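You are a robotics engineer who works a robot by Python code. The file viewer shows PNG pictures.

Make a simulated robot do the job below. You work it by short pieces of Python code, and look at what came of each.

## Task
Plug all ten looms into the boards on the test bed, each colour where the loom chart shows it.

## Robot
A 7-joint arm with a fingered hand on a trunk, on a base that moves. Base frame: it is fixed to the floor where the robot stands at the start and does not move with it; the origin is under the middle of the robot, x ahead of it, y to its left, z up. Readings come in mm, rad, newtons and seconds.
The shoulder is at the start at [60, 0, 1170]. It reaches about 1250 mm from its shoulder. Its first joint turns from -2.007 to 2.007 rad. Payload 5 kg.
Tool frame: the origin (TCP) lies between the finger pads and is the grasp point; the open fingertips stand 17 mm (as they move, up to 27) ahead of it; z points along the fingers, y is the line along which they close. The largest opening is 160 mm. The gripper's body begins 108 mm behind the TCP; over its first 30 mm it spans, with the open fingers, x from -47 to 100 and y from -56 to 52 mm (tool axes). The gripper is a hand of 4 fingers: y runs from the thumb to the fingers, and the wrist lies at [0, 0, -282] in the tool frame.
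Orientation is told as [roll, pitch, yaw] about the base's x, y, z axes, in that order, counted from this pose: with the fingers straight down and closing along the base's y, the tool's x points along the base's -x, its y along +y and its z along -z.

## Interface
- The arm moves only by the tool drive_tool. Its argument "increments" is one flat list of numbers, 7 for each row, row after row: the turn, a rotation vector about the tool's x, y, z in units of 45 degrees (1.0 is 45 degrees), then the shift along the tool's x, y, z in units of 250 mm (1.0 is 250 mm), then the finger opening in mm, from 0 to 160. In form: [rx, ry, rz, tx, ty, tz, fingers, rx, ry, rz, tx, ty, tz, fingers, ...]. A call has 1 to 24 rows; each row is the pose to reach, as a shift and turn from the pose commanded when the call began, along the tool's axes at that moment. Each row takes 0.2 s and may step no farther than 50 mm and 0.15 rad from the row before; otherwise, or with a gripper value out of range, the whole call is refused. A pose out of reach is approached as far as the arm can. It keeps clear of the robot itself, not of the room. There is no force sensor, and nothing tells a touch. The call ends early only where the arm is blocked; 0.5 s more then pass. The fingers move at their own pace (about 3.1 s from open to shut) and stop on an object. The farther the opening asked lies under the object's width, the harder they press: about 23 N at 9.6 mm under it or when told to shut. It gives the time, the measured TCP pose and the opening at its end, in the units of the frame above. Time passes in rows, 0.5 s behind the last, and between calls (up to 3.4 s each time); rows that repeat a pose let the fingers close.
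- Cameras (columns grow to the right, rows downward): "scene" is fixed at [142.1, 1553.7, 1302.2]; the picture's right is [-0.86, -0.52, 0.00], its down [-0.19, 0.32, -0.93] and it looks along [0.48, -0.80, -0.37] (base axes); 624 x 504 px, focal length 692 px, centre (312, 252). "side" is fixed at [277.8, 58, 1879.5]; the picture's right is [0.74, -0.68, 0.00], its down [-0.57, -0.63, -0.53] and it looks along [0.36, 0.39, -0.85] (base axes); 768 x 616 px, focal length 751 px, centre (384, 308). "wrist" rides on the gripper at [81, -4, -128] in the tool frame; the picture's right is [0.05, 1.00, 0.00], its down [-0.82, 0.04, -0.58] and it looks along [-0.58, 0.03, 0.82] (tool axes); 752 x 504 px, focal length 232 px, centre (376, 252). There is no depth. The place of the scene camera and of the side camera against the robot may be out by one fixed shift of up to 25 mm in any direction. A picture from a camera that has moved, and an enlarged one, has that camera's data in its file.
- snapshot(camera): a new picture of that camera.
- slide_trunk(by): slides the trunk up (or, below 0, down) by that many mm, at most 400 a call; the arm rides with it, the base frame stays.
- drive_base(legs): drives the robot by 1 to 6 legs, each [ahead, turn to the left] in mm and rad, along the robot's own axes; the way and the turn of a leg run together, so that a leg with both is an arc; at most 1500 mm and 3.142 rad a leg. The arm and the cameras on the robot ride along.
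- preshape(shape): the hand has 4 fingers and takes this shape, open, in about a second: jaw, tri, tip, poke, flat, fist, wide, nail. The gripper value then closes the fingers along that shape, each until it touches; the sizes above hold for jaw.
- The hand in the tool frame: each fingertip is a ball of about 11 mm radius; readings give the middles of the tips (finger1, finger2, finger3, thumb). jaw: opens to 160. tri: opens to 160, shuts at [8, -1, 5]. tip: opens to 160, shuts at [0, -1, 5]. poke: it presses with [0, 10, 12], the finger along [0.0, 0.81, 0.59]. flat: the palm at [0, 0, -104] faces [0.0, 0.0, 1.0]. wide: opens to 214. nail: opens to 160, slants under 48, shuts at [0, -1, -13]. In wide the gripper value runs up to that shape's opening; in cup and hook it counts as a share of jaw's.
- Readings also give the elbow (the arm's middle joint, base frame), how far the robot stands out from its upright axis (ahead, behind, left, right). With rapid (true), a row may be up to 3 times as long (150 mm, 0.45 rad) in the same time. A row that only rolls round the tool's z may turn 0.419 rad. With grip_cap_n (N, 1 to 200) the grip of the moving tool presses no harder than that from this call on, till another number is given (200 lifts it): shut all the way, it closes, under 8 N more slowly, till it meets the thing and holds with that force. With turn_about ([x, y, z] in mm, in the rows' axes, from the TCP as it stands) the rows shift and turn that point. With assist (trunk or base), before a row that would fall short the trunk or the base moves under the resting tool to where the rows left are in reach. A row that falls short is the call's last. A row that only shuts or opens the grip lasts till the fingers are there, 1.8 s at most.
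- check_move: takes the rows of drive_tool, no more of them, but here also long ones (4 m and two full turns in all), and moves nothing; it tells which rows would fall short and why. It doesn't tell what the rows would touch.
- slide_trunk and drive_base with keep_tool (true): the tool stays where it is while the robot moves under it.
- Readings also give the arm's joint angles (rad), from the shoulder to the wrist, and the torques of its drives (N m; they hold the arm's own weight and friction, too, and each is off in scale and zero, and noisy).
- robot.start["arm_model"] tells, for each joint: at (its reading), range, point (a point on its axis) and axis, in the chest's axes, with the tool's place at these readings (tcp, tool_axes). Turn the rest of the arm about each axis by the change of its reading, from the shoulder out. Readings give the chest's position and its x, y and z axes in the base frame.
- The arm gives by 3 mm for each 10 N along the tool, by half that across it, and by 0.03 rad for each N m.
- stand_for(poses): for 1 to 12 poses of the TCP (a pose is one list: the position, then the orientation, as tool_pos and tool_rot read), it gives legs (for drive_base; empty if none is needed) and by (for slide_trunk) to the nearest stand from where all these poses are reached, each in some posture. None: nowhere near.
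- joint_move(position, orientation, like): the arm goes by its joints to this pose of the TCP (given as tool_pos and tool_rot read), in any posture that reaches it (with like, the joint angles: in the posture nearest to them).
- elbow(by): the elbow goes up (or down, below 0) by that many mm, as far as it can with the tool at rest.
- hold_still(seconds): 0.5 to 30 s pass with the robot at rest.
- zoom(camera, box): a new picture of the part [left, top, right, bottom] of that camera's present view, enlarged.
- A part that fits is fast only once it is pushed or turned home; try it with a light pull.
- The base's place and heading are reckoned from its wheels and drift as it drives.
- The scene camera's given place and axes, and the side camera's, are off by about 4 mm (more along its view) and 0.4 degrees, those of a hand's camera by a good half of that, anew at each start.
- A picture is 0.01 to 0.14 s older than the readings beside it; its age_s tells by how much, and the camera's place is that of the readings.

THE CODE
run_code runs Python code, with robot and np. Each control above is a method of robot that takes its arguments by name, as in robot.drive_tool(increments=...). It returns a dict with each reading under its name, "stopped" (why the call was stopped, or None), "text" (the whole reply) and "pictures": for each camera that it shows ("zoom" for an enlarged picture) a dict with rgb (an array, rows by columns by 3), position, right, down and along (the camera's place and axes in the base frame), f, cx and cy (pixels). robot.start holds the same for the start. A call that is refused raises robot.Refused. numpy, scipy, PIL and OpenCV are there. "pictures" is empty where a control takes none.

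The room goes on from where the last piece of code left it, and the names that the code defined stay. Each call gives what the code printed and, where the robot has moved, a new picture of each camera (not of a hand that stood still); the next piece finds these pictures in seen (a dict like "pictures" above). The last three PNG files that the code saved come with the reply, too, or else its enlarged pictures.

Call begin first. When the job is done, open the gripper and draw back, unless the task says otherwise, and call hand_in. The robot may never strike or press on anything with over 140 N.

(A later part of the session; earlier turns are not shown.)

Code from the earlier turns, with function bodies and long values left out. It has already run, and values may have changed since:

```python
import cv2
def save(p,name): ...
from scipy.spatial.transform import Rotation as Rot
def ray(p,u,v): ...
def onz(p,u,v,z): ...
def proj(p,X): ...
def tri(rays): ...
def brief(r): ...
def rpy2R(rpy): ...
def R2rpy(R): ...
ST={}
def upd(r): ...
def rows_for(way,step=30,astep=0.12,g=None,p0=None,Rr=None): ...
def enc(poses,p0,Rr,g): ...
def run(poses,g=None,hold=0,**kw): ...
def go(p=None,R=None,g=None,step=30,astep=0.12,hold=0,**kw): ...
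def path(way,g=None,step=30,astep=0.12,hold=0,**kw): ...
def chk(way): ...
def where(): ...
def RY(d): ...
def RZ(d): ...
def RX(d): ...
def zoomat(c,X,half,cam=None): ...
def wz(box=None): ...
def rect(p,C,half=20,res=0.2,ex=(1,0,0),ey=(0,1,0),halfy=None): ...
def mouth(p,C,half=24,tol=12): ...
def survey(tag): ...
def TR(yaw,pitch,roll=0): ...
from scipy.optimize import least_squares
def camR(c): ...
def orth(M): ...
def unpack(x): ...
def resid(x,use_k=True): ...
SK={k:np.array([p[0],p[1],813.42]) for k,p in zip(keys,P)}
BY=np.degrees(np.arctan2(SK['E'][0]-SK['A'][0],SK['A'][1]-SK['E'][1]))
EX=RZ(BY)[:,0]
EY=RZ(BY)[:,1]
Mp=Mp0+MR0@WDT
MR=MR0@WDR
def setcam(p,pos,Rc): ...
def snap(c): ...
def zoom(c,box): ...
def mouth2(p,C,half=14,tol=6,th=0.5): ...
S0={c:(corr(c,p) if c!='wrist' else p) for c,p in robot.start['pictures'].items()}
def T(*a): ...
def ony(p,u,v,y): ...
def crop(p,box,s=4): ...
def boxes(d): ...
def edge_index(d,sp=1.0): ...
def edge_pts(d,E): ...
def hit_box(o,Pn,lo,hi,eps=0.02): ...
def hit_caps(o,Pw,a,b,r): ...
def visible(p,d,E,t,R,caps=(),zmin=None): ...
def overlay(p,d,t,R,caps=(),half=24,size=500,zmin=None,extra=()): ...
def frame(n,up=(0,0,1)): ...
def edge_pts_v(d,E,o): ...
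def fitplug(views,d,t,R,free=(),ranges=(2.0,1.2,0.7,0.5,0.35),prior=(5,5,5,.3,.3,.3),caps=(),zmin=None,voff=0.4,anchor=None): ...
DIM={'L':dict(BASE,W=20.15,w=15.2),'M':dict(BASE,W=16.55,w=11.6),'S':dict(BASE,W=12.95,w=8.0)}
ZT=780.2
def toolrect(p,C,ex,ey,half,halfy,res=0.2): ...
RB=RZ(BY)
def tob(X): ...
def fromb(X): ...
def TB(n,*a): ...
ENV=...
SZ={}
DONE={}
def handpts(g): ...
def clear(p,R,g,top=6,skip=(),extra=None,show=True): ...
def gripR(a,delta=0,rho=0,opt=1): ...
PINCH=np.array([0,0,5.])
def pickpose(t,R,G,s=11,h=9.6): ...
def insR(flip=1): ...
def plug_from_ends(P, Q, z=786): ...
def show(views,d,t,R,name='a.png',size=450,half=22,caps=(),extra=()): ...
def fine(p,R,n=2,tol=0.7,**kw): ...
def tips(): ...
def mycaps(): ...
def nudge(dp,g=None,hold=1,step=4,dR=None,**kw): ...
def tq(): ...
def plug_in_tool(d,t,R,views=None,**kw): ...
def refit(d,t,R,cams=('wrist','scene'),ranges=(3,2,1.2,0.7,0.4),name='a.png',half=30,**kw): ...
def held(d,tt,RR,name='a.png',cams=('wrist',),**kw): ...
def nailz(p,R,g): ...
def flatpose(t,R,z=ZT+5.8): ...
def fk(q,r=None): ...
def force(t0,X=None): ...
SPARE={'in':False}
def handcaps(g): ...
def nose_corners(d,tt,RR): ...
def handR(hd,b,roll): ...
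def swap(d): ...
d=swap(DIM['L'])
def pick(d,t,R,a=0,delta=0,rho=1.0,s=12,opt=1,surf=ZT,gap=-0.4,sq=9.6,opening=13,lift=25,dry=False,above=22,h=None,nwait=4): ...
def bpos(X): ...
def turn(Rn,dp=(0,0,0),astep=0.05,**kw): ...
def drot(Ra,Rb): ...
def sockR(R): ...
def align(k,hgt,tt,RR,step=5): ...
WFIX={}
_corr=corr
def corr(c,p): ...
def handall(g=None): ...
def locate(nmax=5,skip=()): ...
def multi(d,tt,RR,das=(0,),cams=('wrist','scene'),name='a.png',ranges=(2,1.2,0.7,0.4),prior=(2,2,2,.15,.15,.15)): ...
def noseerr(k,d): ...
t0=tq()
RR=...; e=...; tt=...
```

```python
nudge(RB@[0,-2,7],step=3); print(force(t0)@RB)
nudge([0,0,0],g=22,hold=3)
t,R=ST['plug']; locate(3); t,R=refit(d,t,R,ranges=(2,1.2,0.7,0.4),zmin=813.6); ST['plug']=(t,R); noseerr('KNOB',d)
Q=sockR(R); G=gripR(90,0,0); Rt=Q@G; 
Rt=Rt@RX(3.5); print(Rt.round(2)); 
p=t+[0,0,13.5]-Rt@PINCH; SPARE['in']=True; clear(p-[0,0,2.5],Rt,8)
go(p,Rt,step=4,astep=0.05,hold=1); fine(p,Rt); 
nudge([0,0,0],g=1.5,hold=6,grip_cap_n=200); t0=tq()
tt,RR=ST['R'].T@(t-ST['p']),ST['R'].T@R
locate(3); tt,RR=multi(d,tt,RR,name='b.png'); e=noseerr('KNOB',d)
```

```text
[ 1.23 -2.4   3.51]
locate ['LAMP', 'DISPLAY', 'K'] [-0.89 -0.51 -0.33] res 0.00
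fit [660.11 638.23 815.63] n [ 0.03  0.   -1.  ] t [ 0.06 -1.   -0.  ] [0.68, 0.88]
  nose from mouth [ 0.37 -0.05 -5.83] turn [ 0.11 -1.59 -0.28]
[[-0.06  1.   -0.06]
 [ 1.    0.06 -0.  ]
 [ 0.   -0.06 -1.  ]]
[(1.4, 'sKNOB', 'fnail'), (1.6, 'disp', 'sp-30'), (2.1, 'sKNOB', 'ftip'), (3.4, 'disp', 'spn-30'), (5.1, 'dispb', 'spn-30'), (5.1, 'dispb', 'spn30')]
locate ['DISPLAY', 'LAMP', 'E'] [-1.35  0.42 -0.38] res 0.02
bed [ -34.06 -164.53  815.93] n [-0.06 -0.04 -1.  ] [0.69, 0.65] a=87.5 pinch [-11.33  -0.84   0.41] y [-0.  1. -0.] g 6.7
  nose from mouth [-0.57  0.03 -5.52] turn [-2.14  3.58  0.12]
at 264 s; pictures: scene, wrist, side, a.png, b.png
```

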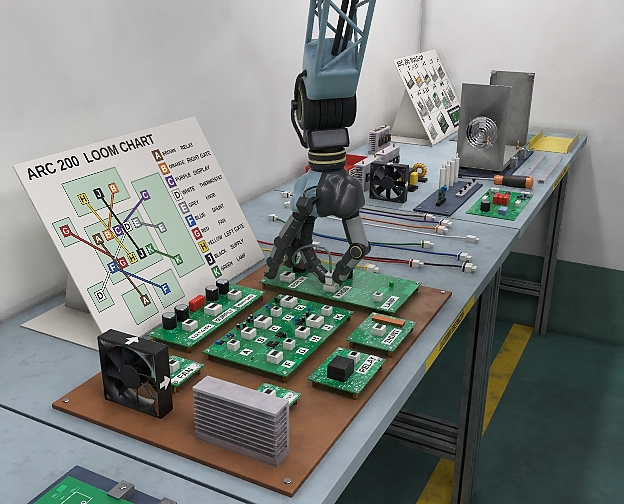

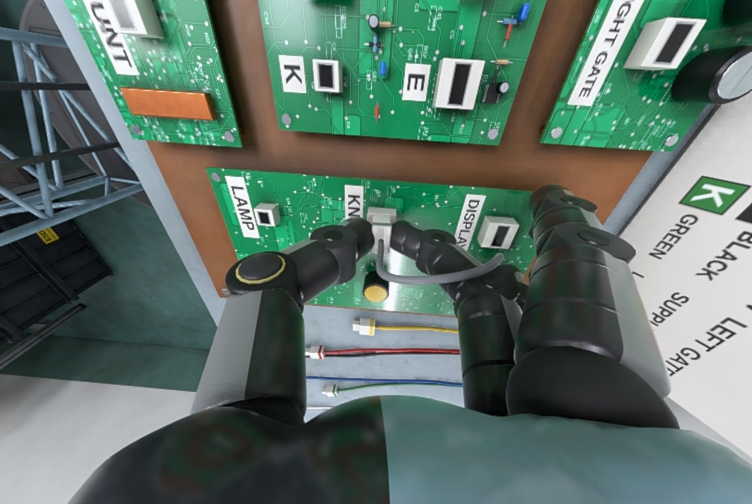

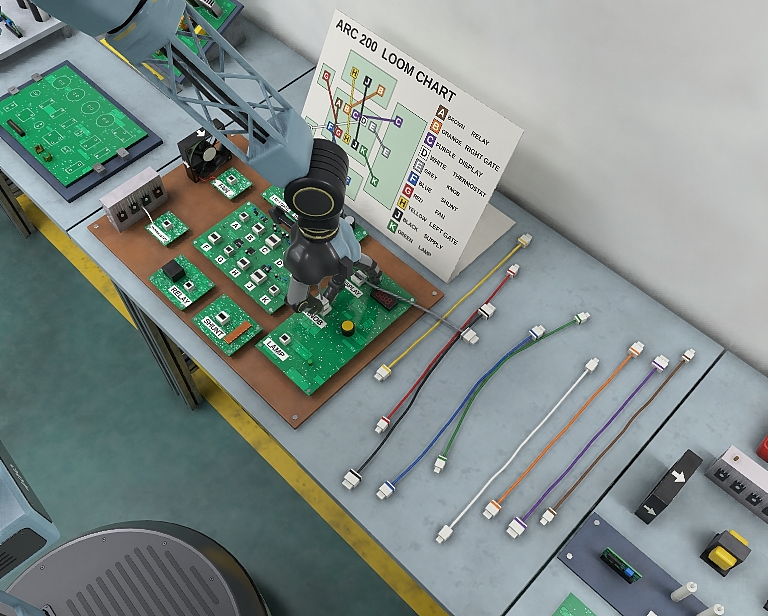

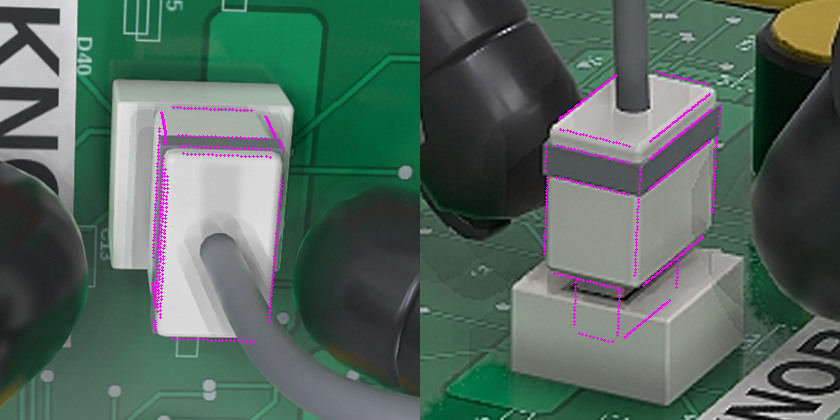

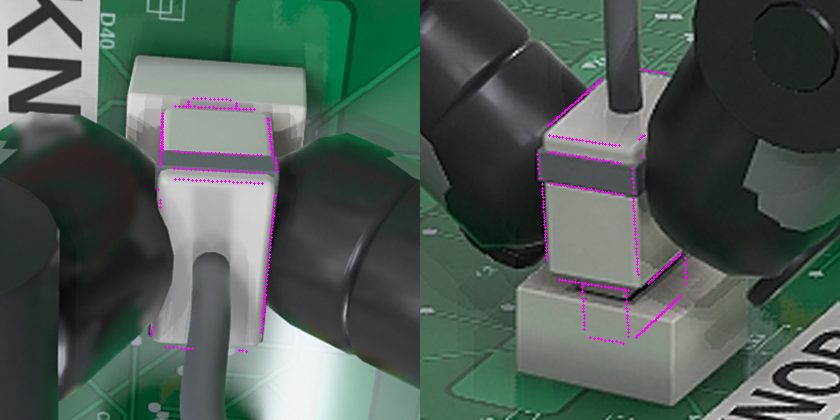

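```python
def straighten(k,d,dz=0,gain=1.0,lat=0.6):
    t,R=ST['plug']; Q=sockR(R); dR=Rot.from_rotvec(Rot.from_matrix(Q@R.T).as_rotvec()*gain).as_matrix()
    c=t+R[:,0]*d['l']*0.6; e=(SK[k]-c)*[1,1,0]*lat
    go(c+e+dR@(ST['p']-c)+[0,0,dz],dR@ST['R'],step=3,astep=0.04,hold=1)
straighten('KNOB',d)
for i in range(5):
    nudge([0,0,-2.0]); locate(3); tt,RR=multi(d,tt,RR,name='b.png'); e=noseerr('KNOB',d); F=force(t0)@RB; print('F',F)
    if F[2]>26 or e[2]<-7.7 or min(ST['fq'])<0.4: break
```

```text
locate ['DISPLAY', 'LAMP', 'E'] [-1.03  0.28 -0.46] res 0.01
bed [ -33.86 -164.84  815.91] n [-0.02 -0.01 -1.  ] [0.74, 0.66] a=87.3 pinch [-11.08  -1.11   0.34] y [-0.02  1.    0.01] g 7.0
  nose from mouth [-0.01 -0.04 -5.56] turn [-0.42  1.01  0.29]
F [-1.66  0.47  6.77]
locate ['LAMP', 'DISPLAY', 'K'] [-0.49 -0.66  0.22] res 0.01
bed [ -33.71 -164.8   815.83] n [-0.04 -0.01 -1.  ] [0.81, 0.64] a=87.3 pinch [-10.56  -1.29   0.38] y [-0.04  1.    0.01] g 7.3
  nose from mouth [-0.02 -0.01 -5.63] turn [-0.51  2.19  0.2 ]
F [-2.31  0.23 11.07]
locate ['DISPLAY', 'LAMP', 'E'] [-1.61  0.31  0.07] res 0.01
bed [ -33.94 -164.38  814.98] n [-0.06 -0.01 -1.  ] [0.7, 0.68] a=87.3 pinch [-9.8  -1.12  0.74] y [-0.06  1.    0.01] g 7.3
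  nose from mouth [-0.43  0.41 -6.48] turn [-0.45  3.39  0.3 ]
F [-3.38  0.29 13.05]
locate ['DISPLAY', 'LAMP', 'E'] [-0.88  0.16 -0.58] res 0.01
bed [ -33.82 -164.62  812.92] n [-0.05  0.02 -1.  ] [0.78, 0.5] a=88.8 pinch [-10.71  -1.45   0.39] y [-0.05  1.    0.01] g 7.3
  nose from mouth [-0.22  0.4  -8.53] turn [1.17 2.75 0.42]
F [-1.53  1.5  16.51]
at 266 s; pictures: scene, wrist, side, b.png
```

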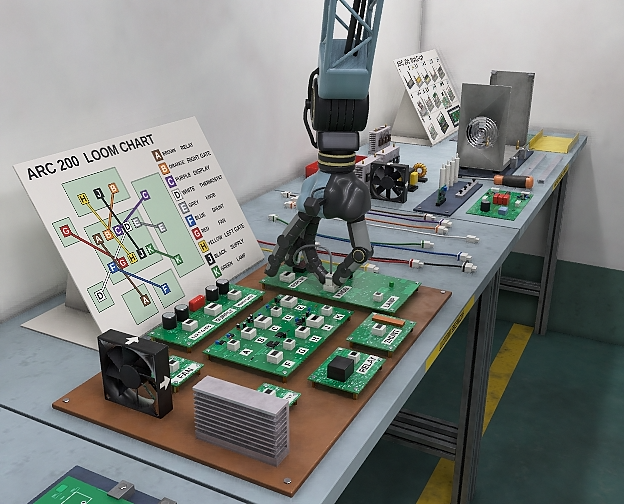

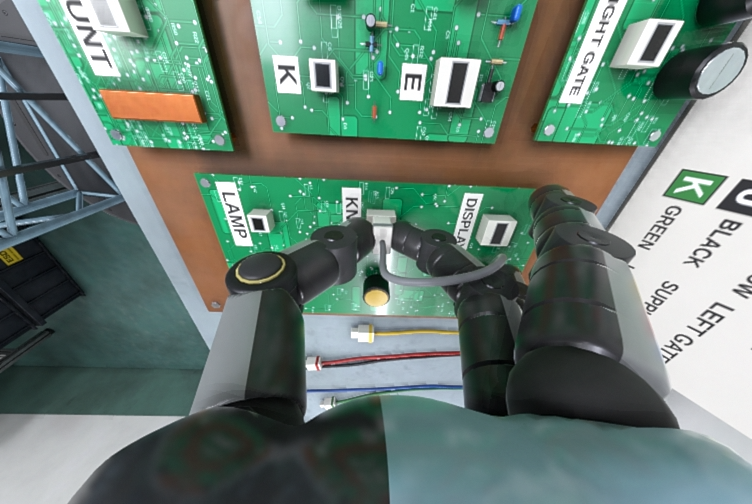

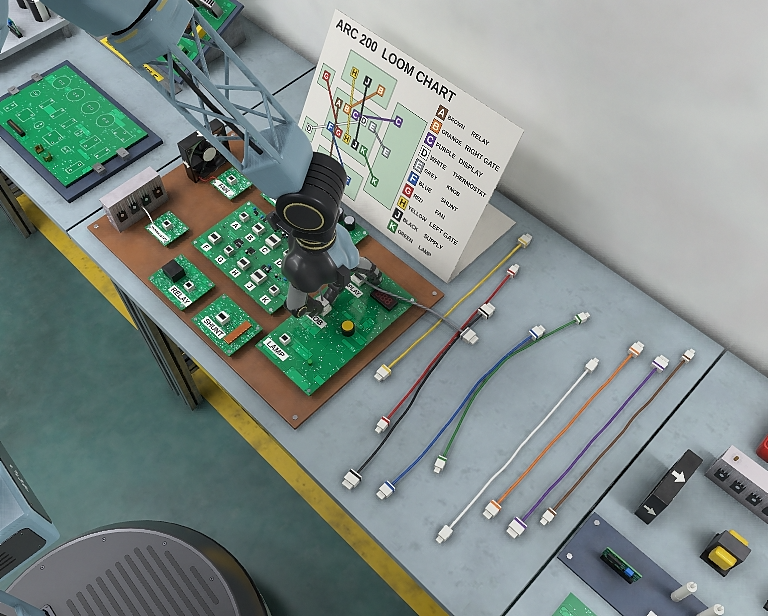

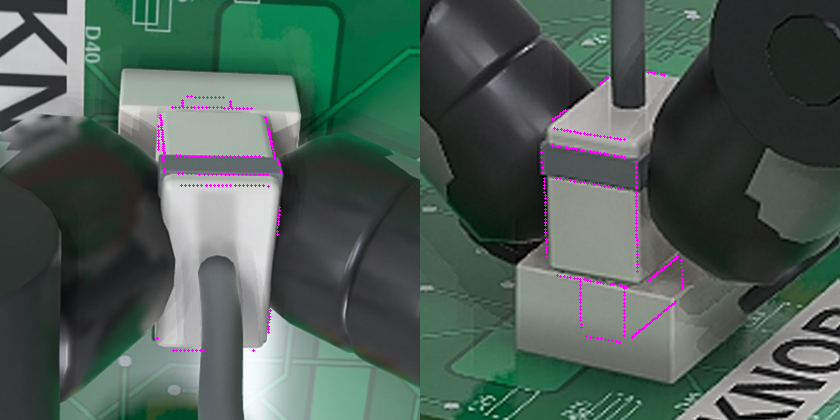

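```python
for dz in (5,2,2):
    nudge([0,0,dz],step=3); print(force(t0)@RB)
locate(3); tt,RR=multi(d,tt,RR,name='b.png'); e=noseerr('KNOB',d)
nudge([0,0,-2]); nudge([0,0,0],g=30,hold=3)
t,R=ST['plug']; locate(3); t,R=refit(d,t,R,ranges=(2,1.2,0.7,0.4),zmin=813.6); ST['plug']=(t,R); noseerr('KNOB',d)
DONE['KNOB']='grey'
nudge([0,0,25],step=8); nudge([-10,0,60],step=15); nudge([0,0,80],step=20)
save(zoomat('scene',SK['KNOB']+[80,-80,30],200),'c.png')
```

```text
[-2.58 -0.35  3.5 ]
[-0.69  0.99 -3.61]
[0.25 0.39 3.42]
locate ['LAMP', 'DISPLAY', 'K'] [-0.04 -0.06 -0.69] res 0.01
bed [ -33.63 -165.7   819.87] n [-0.04  0.01 -1.  ] [0.82, 0.8] a=88.3 pinch [-11.58  -1.46   0.16] y [-0.05  1.   -0.  ] g 6.8
  nose from mouth [ 0.02 -0.76 -1.59] turn [ 0.55  2.46 -0.42]
locate ['LAMP', 'K', 'E'] [-0.65  0.29 -0.22] res 0.01
fit [662.73 632.51 819.31] n [ 0.09 -0.26 -0.96] t [ 0.12 -0.95  0.27] [0.17, 0.29]
  nose from mouth [ 2.98 -8.09 -1.85] turn [-15.66  -3.74   3.86]
at 276 s; pictures: scene, wrist, side, b.png, a.png, c.png
```

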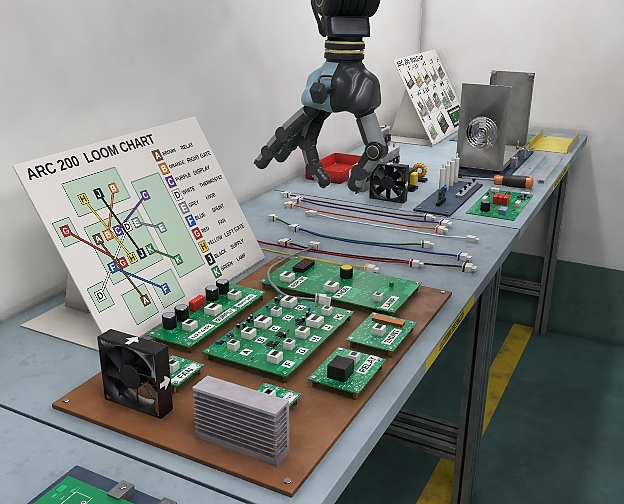

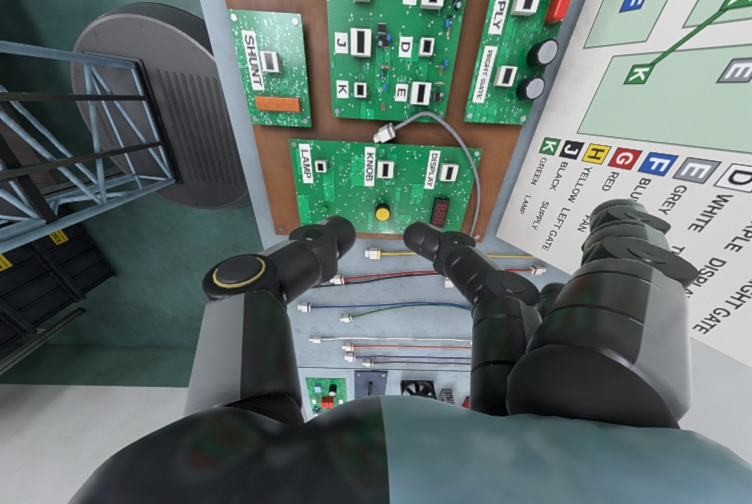

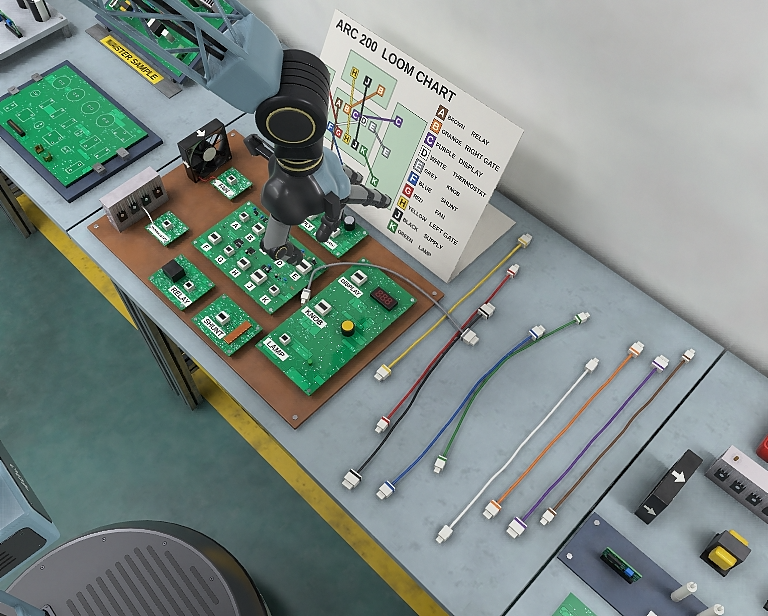

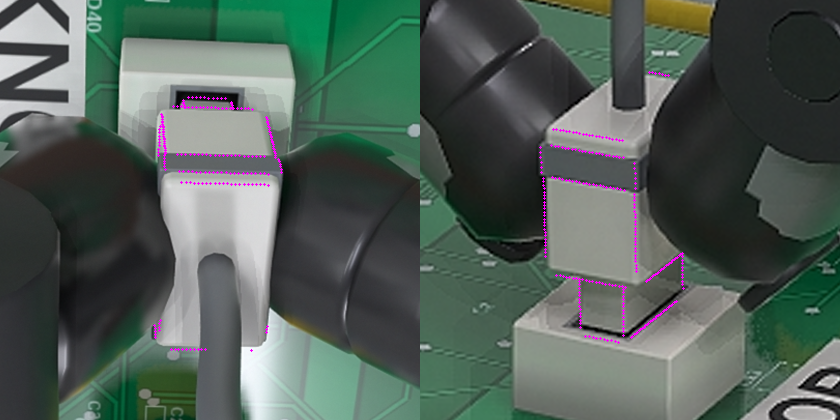

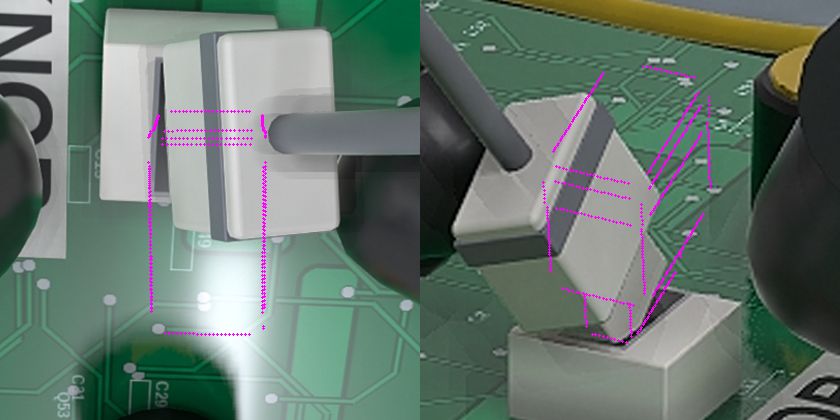

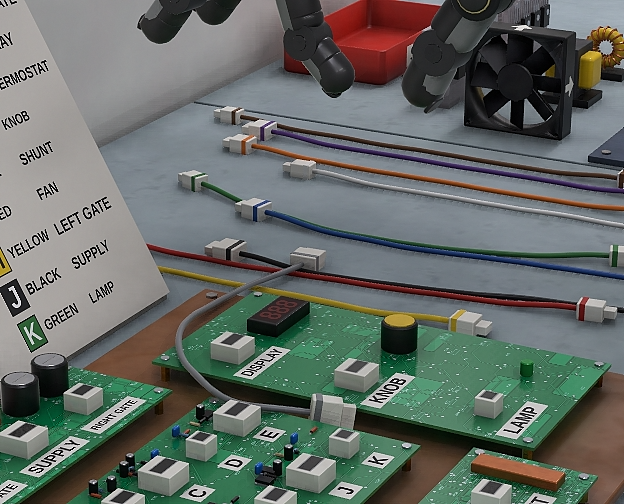

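```python
DONE.pop('KNOB'); WFIX.clear()
X=tri([ray(snap('wrist'),385,133),ray(S0['scene'],323,299),ray(S0['side'],305,296)]); print(X,tob(X[0]))
X=X[0]; V=[zoomat(c,X,35) for c in ('wrist','scene','side')]
for v,n in zip(V,'abc'): save(v,n+'.png')
```

```text
(array([653.72, 679.92, 803.22]), [1.4869327393395355, 1.8292253695062586, 0.45374283819787836]) [ -37.54 -122.91  803.22]
at 276 s; pictures: a.png, b.png, c.png
```

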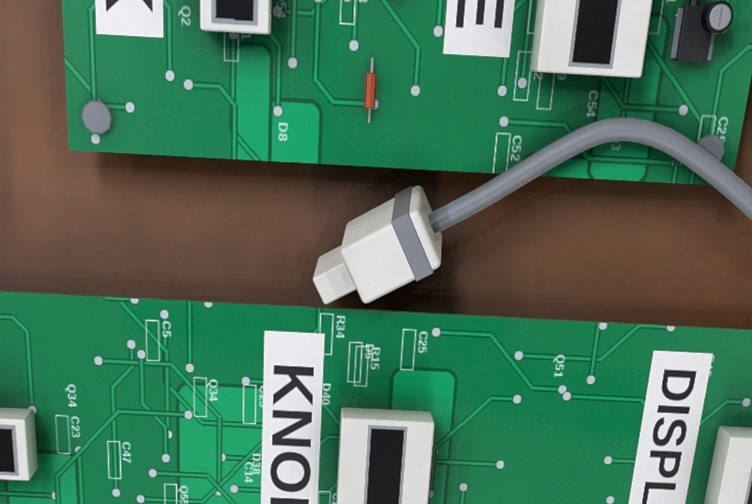

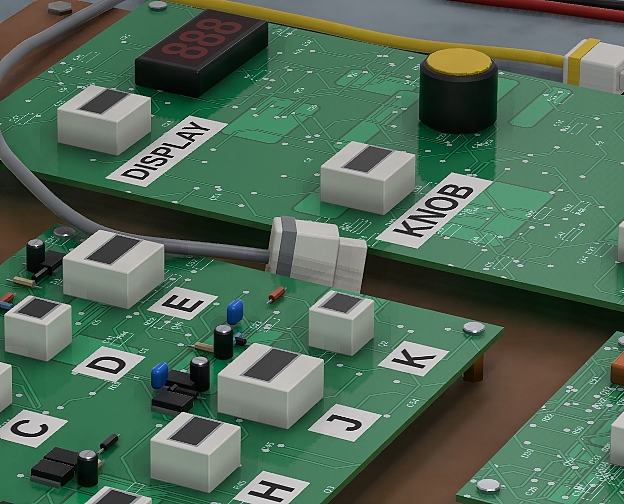

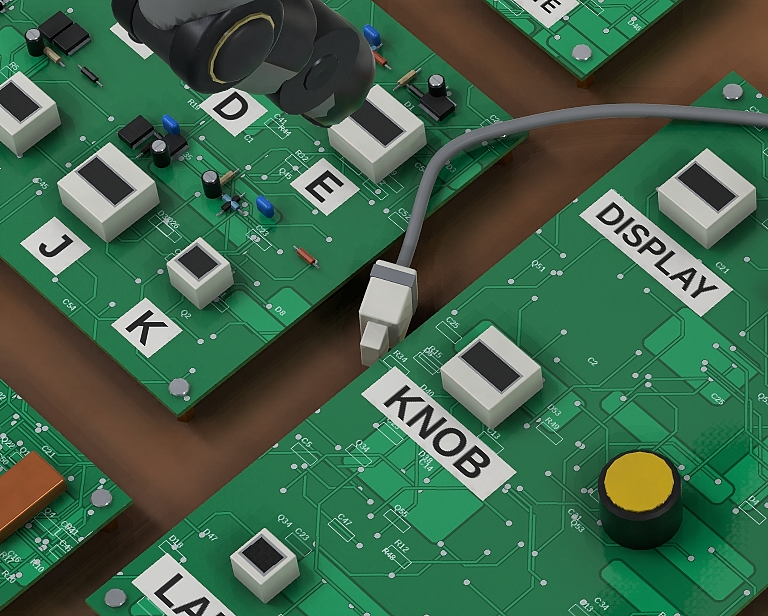

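```python
V=[zoom('wrist',[340,90,520,211]),zoom('scene',[240,225,350,314]),zoom('side',[290,230,500,398])]
for v,n in zip(V,'abc'): save(v,n+'.png')
```

```text
at 276 s; pictures: a.png, b.png, c.png
```

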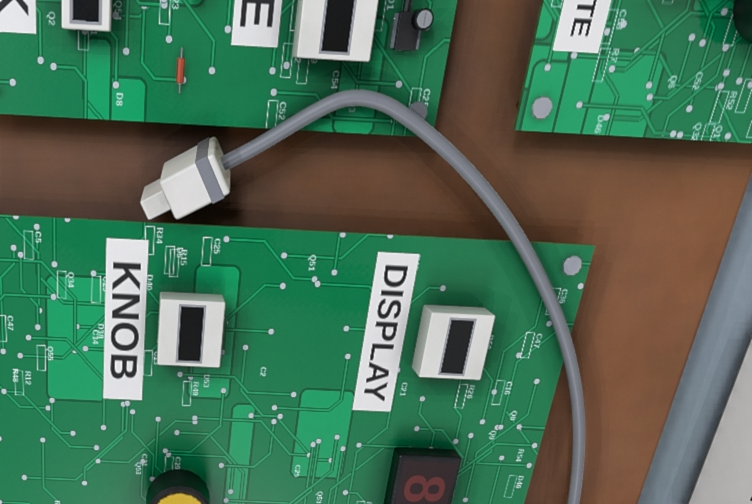

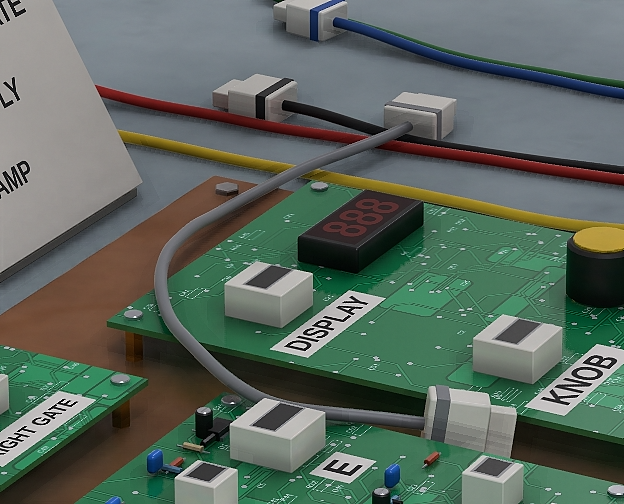

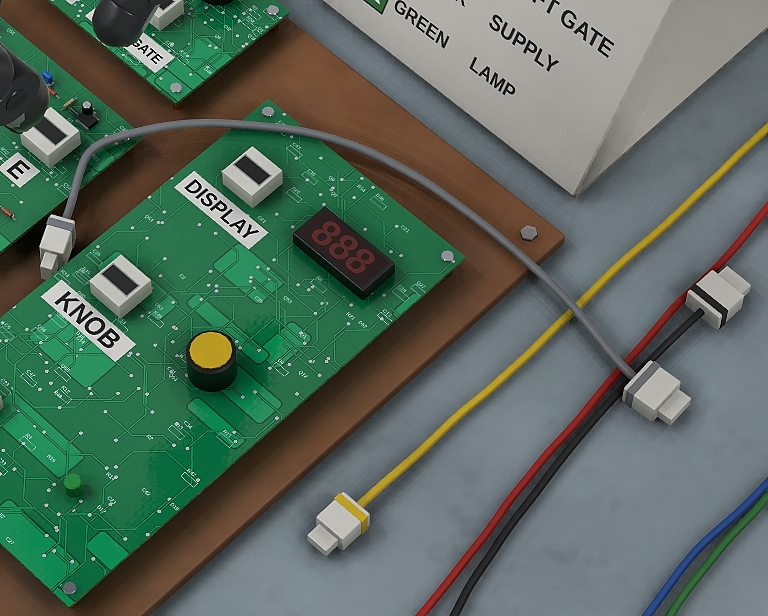

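```python
def dens(P,n=30):
    P=np.array(P,float); from scipy.interpolate import splprep,splev
    tck,_=splprep(P.T,s=0,k=min(3,len(P)-1)); return np.array(splev(np.linspace(0,1,n*len(P)),tck)).T
def curve3(p1,L1,others):
    out=[]
    for uv in L1:
        o,dd=ray(p1,*uv); ts=(np.arange(775,980,0.25)-o[2])/dd[2]; X=o+ts[:,None]*dd; cost=0
        for p2,L2 in others:
            D=dens(L2); u=proj(p2,X); cost=cost+np.linalg.norm(u[:,None]-D[None],axis=2).min(1)*((X-p2['position'])@p2['along'])/p2['f']
        out.append(np.r_[X[cost.argmin()],cost.min()])
    return np.array(out)
Lw=[(228,160),(290,125),(355,97),(420,122),(480,185),(530,257),(565,340),(580,430),(578,500)]
Ls=[(428,421),(350,417),(250,400),(190,345),(161,275),(185,235),(260,192),(340,155),(410,127)]
Ld=[(67,217),(90,153),(150,130),(240,124),(330,142),(420,184),(500,240),(570,300),(633,375)]
C=curve3(V[0],Lw,[(V[1],Ls),(V[2],Ld)]); print(np.c_[tob(C[:,:3]),C[:,3]])
def guess(pa,back_a,tip_a,pb,back_b,tip_b,side=False,roll=0):
    B=tri([ray(pa,*back_a),ray(pb,*back_b)])[0]; N=tri([ray(pa,*tip_a),ray(pb,*tip_b)])[0]
    R=frame(N-B)@RX(roll); return B+(N-B)*17.9/26,R
def guess1(p,back,tip,z=786):
    B=onz(p,*back,z); N=onz(p,*tip,z); return B+(N-B)*17.9/26,frame(N-B)
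t,R=guess1(V[2],(635,378),(680,417),787)
t,R=refit(DIM['L'],t,R,cams=('side','scene'),ranges=(4,3,2,1.2,0.7,0.4)); print(tob(t))
```

```text
[[ -24.94 -116.47  803.      1.52]
 [  -7.77 -106.51  804.      4.13]
 [   9.8   -98.61  805.25    0.76]
 [  29.43 -103.86  806.25    1.58]
 [  50.39 -119.16  807.      0.93]
 [  70.54 -138.23  807.      1.55]
 [  90.29 -163.42  802.75    2.79]
 [ 111.41 -198.06  787.25    1.99]
 [ 115.91 -222.71  792.5     3.88]]
fit [812.71 435.04 786.21] n [ 0.12 -0.99 -0.  ] t [-0. -0.  1.] [0.91, 0.76]
[ 105.35 -377.51  786.21]
at 276 s; pictures: a.png
```

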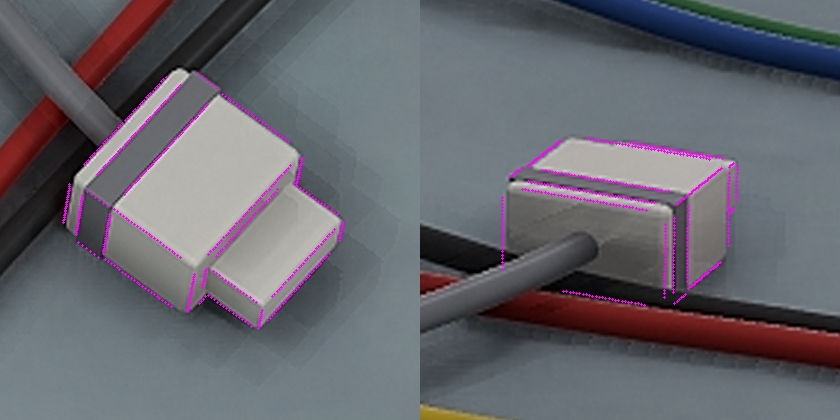

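```python
locate(4); ims=[]
for k in ('LAMP','SHUNT','KNOB'):
    im,X=rect(zoomat('wrist',SK[k],30),SK[k],14,0.07,EX,EY); im=im.copy()
    for v in range(-12,13,2):
        j=int((v+14)/0.07); cv2.line(im,(j,195),(j,205),(255,0,255),1); cv2.line(im,(195,j),(205,j),(255,0,255),1)
    ims.append(im)
save(np.hstack(ims),'a.png')
```

```text
locate ['KNOB', 'LAMP', 'K', 'DISPLAY'] [-0.55 -0.14 -0.03] res 0.01
at 276 s; pictures: a.png
```

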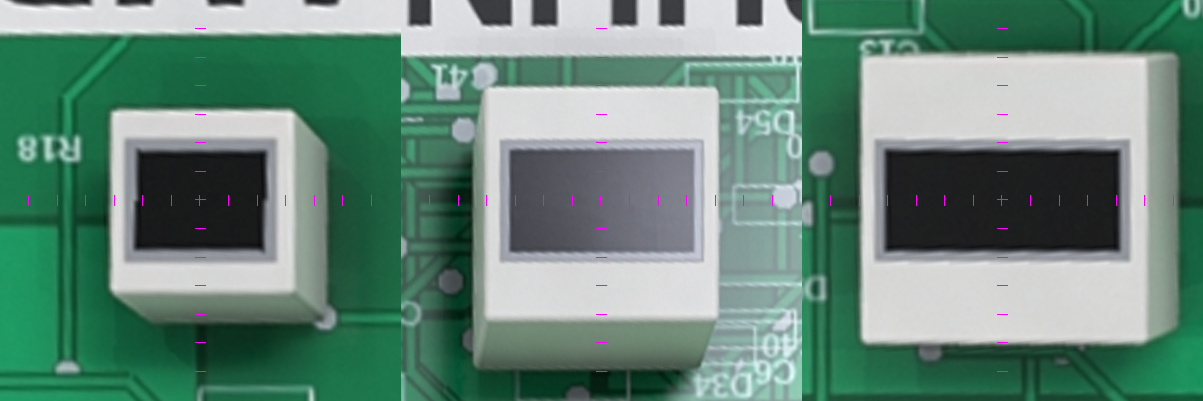

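```python
HS={'L':10.0,'M':8.15,'S':6.35}
for k in SK:
    b=tob(SK[k]); h_=HS[SZ[k]]; ENV['s'+k]=(b[0]-h_,b[0]+h_,b[1]-h_,b[1]+h_,803,813.4)
def handR(hd,b,roll,opt=1):
    return RZ(hd)@RX(roll*(1 if opt==1 else -1))@RY(b)@gripR(0,opt=opt)
def heading(R): return np.degrees(np.arctan2(R[1,0],R[0,0]))
def pinchw(): return ST['p']+ST['R']@PINCH
def gop(c,R,**kw): return go(np.array(c,float)-R@PINCH,R,**kw)
def pickflat(d,t,R,opt=1,s=11.5,rho=2.0,surf=ZT,gap=-0.5,opening=11,lift=30,dry=False,above=25,a=0,h=None):
    SPARE['in']=False
    G=gripR(a,0,rho,opt); p,Rt=pickpose(t,R,G,s=s,h=h or 0); g=d['W']+opening
    if h is None: p[2]+=surf+gap-nailz(p,Rt,d['W']).min()
    print('h',round((R.T@(p+Rt@PINCH-t))[2],1)); clear(p,Rt,g)
    if dry: return p,Rt
    go(p+[0,0,above],Rt,g=g,step=30,hold=1,grip_cap_n=200); go(p+[0,0,14],Rt,step=8,hold=1); fine(p+[0,0,14],Rt,tol=0.8)
    w=zoomat('wrist',t,30); _,t2,R2,q=fitplug([w],d,t,R,caps=mycaps(),prior=(2,2,2,.02,.02,.02))
    e=t2-t; al=w['along']; e-=al*(e@al)
    print('camera offset',e,q)
    if q[0]<0.5 or np.linalg.norm(e)>3.5: e*=0
    nudge(p+e-w['tp'],step=4,hold=1); ws=[]
    for g in (2.0,-1.3,-4.6,-8.5):
        r=nudge([0,0,0],g=d['W']+g,hold=3 if g<0 else 1); ws.append(r['grip_width'])
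    print('closed',ws,ST['p']-p); SPARE['in']=True
    nudge([0,0,lift],step=8,hold=0)
    return Rt.T@(t-p),Rt.T@R
def inhand(tt,RR,opt):
    return np.degrees(np.arctan2(RR[2,0],-RR[0,0]*(1 if opt==1 else -1))),RR.T@(PINCH-tt)
def perch_poses(k,hd,opt,a,h0,h1,roll1,back=3.5):
    n=RZ(hd)[:,0]; c=SK[k]+n*back
    return (c+[0,0,5.75+h0],handR(hd,0,2.0,opt)),(c+[0,0,5.75+h1],handR(hd,-a,roll1,opt))
d=DIM['L']; t,R=flatpose(t,R); hd=270+BY
(c0,Ra),(c1,Rb)=perch_poses('LAMP',hd,1,26,7.8,1.0,6.5)
SPARE['in']=True; clear(c1-Rb@PINCH,Rb,16,top=8)
p,Rt=pickflat(d,t,R,s=10.5,dry=True)
print(chk([(p+[0,0,100],Rt),(p,Rt),(p+[0,0,80],Rt),(c0+[0,0,40],Ra),(c1-Rb@PINCH,Rb)]))
go(p+[0,0,120],Rt,step=45)
tt,RR=pickflat(d,t,R,s=10.5)
path([(ST['p']+[-30,20,40],None),(c0-Ra@PINCH+[0,0,35],Ra),(c0-Ra@PINCH+[0,0,5],Ra)],step=35,hold=1)
tt,RR=multi(d,tt,RR,cams=('wrist','scene'))
```

```text
[(-0.5, 'dispb', 'tnail'), (2.3, 'dispb', 'spn30'), (2.5, 'sLAMP', 'ttip'), (3.7, 'sLAMP', 'ftip'), (3.9, 'dispb', 'ttip'), (4.1, 'sKNOB', 'sp30'), (14.6, 'bed', 'tnail'), (17.4, 'bed', 'spn30')]
h 8.0
[(-0.5, 'table', 'tnail'), (1.3, 'table', 'fnail'), (2.1, 'table', 'ttip'), (3.4, 'table', 'ftip'), (49.5, 'chart', 'sp30'), (69.1, 'bed', 'fj')]
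every row is in reach
fingertips at the last pose, as now bent (base frame): [[695.0, 674.0, 839.0], [600.0, 631.0, 823.0], [696.0, 620.0, 865.0], [546.0, 628.0, 819.0]]
h 8.0
[(-0.5, 'table', 'tnail'), (1.3, 'table', 'fnail'), (2.1, 'table', 'ttip'), (3.4, 'table', 'ftip'), (49.5, 'chart', 'sp30'), (69.1, 'bed', 'fj')]
camera offset [ 0.33  0.28 -0.14] [0.92]
closed [22.3, 16.6, 16.0, 12.0] [ 0.96 -0.24 -0.26]
bed [-119.01 -177.33  824.07] n [-0.02 -1.    0.02] [0.29, 0.19] a=-1.1 pinch [-10.58   0.11   8.  ] y [-0.02  1.    0.06] g 11.8
at 294 s; pictures: scene, wrist, side, a.png
```

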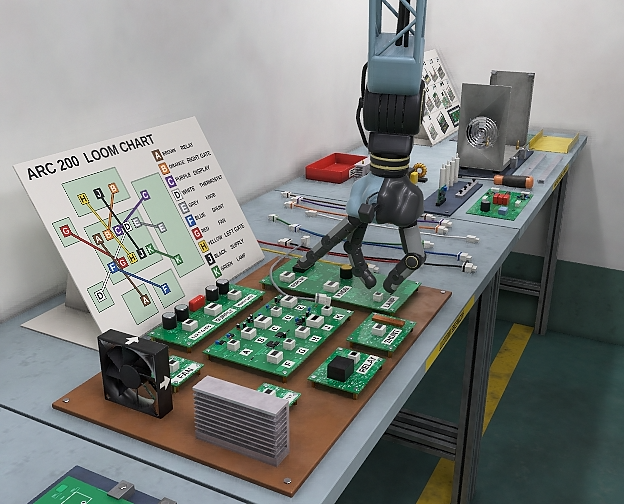

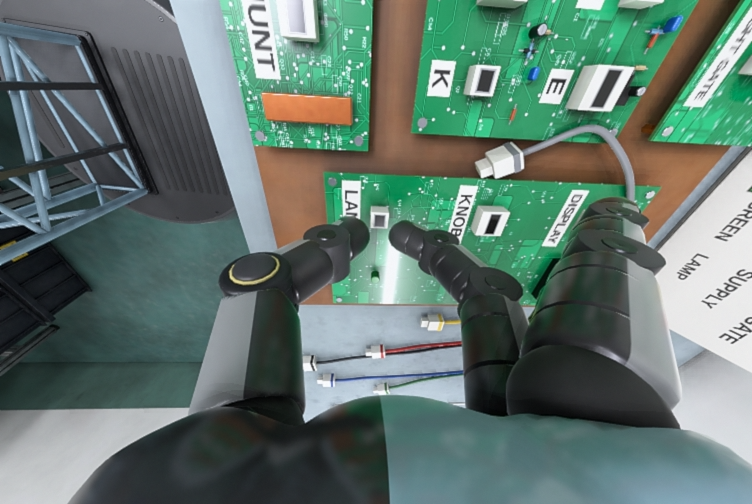

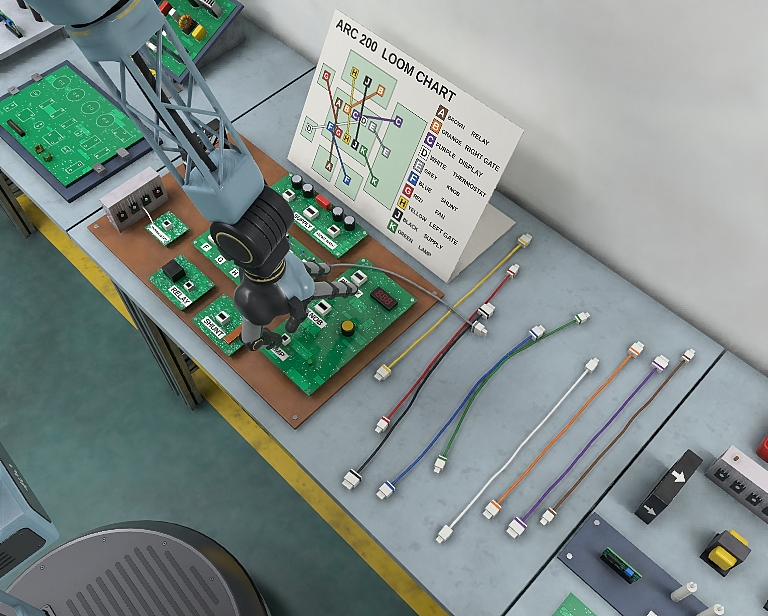

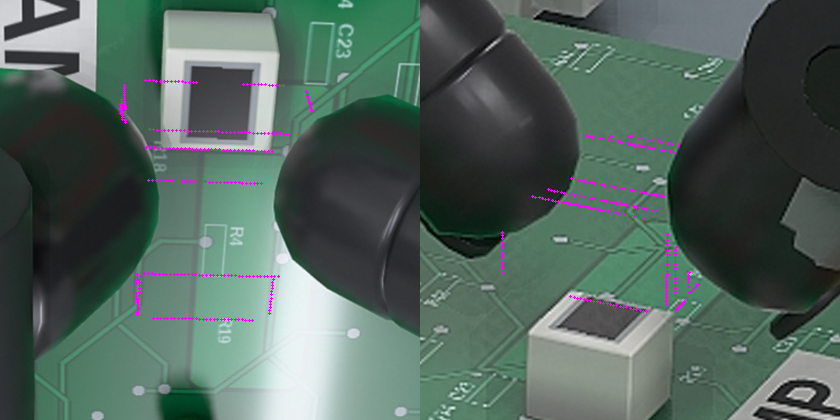

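```python
nudge([0,0,60],g=24,step=20); go(np.array([790,470,900.]),handR(277,0,0),step=40,hold=1)
X=onz(S0['side'],480,328,790); print(X)
V=[zoomat(c,X,40) for c in ('wrist','scene')]
for v,n in zip(V,'ab'): save(v,n+'.png')
```

```text
[836.57 441.06 790.  ]
at 299 s; pictures: scene, wrist, side, a.png, b.png
```

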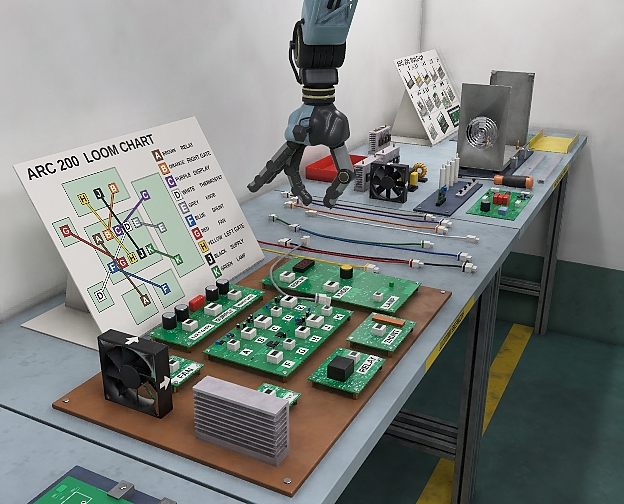

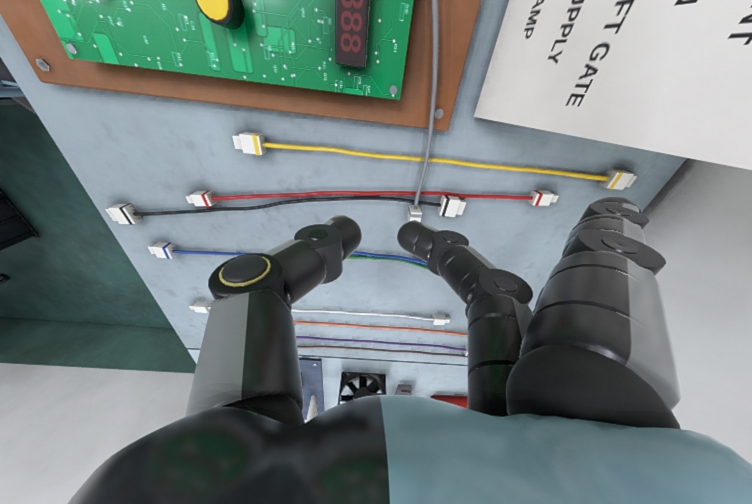

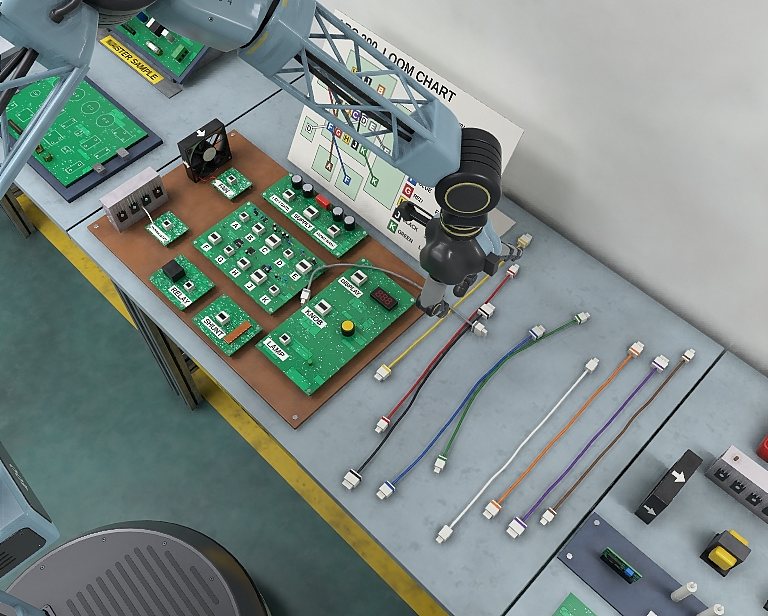

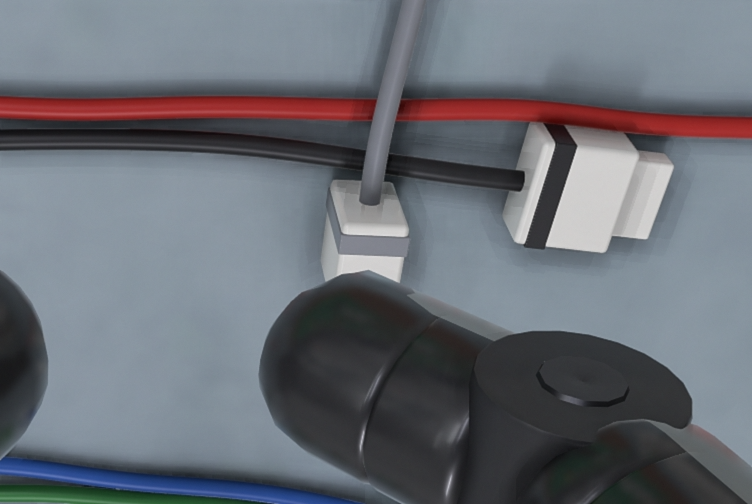

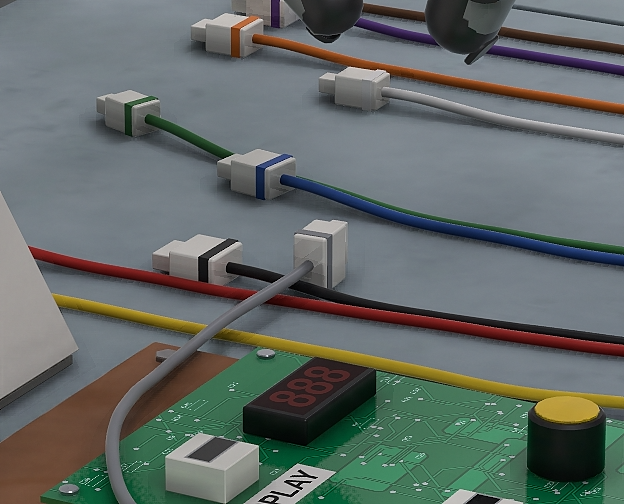

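```python
d=swap(DIM['L']); 
B=tri([ray(V[0],372,203),ray(V[1],310,265)])[0]; print(B)
R=frame(RZ(283)[:,0]); t=B+R[:,0]*17.9
t,R=refit(d,t,R,cams=('side','scene','wrist'),ranges=(3,2,1.2,0.7,0.4)); t,R=flatpose(t,R,ZT+10.1)
def pickside(d,t,R,opt=1,s=11.5,rho=3.0,h=5.5,opening=9,lift=30,above=30,a=0,dry=False,sq=9.6):
    SPARE['in']=False
    G=gripR(a,0,rho,opt); p,Rt=pickpose(t,R,G,s=s,h=h); g=d['W']+opening; clear(p,Rt,g)
    if dry: return p,Rt
    go(p+[0,0,above],Rt,g=g,step=30,hold=1,grip_cap_n=200); go(p+[0,0,17],Rt,step=8,hold=1); fine(p+[0,0,17],Rt,tol=0.8)
    w=zoomat('wrist',t,30); _,t2,R2,q=fitplug([w],d,t,R,caps=mycaps(),prior=(2,2,2,.02,.02,.02))
    e=t2-t; al=w['along']; e-=al*(e@al); print('camera offset',e,q)
    if q[0]<0.5 or np.linalg.norm(e)>3.5: e*=0
    nudge(p+e-w['tp'],step=4,hold=1)
    P0,R0_=ST['p'],ST['R']; ST['g']=max(d['W']-sq,0)
    run([(P0+R[:,0]*0.15*(i%2*2-1),R0_) for i in range(5)]+[(P0+[0,0,z],R0_) for z in (2,6,12,20,lift)],hold=0)
    print('closed',ST['r']['grip_width']); SPARE['in']=True
    return Rt.T@(t-p),Rt.T@R
tt,RR=pickside(d,t,R,s=11,h=5.0)
tt,RR=multi(d,tt,RR,name='b.png')
assert ST['fq'][0]>0.55 and 4<ST['r']['grip_width']<11
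path([((760,520,1000),None),((690,610,1130),None),((690,600,1210),None)],step=22,hold=2); where()
```

```text
[832.91 450.11 789.8 ]
fit [834.18 433.48 790.24] n [ 0.13 -0.99  0.  ] t [0.01 0.   1.  ] [0.98, 0.75, 0.83]
[(0.6, 'table', 'tnail'), (2.8, 'table', 'fnail'), (3.3, 'table', 'ttip'), (51.2, 'chart', 'spp30'), (72.8, 'bed', 'ftip'), (73.4, 'bed', 'ttip')]
camera offset [ 0.9  -0.22  0.32] [0.81]
closed 9.8
bed [ 127.61 -381.55  821.83] n [ 0.06 -1.    0.01] [0.84, 0.95] a=-0.1 pinch [-11.29   0.38   3.95] y [-0.    1.    0.08] g 9.8
t 313.3 p [ 689.7  599.7 1210.6] rpy deg [  2.86  -0.4  -82.68] g 9.8 q [-0.91  0.63 -1.13  1.89 -2.46 -1.01  2.5 ] elbow [296.0, 779.2, 1686.9] chest [13.4, 562.6, 1295.5]
at 313 s; pictures: scene, wrist, side, a.png, b.png
```

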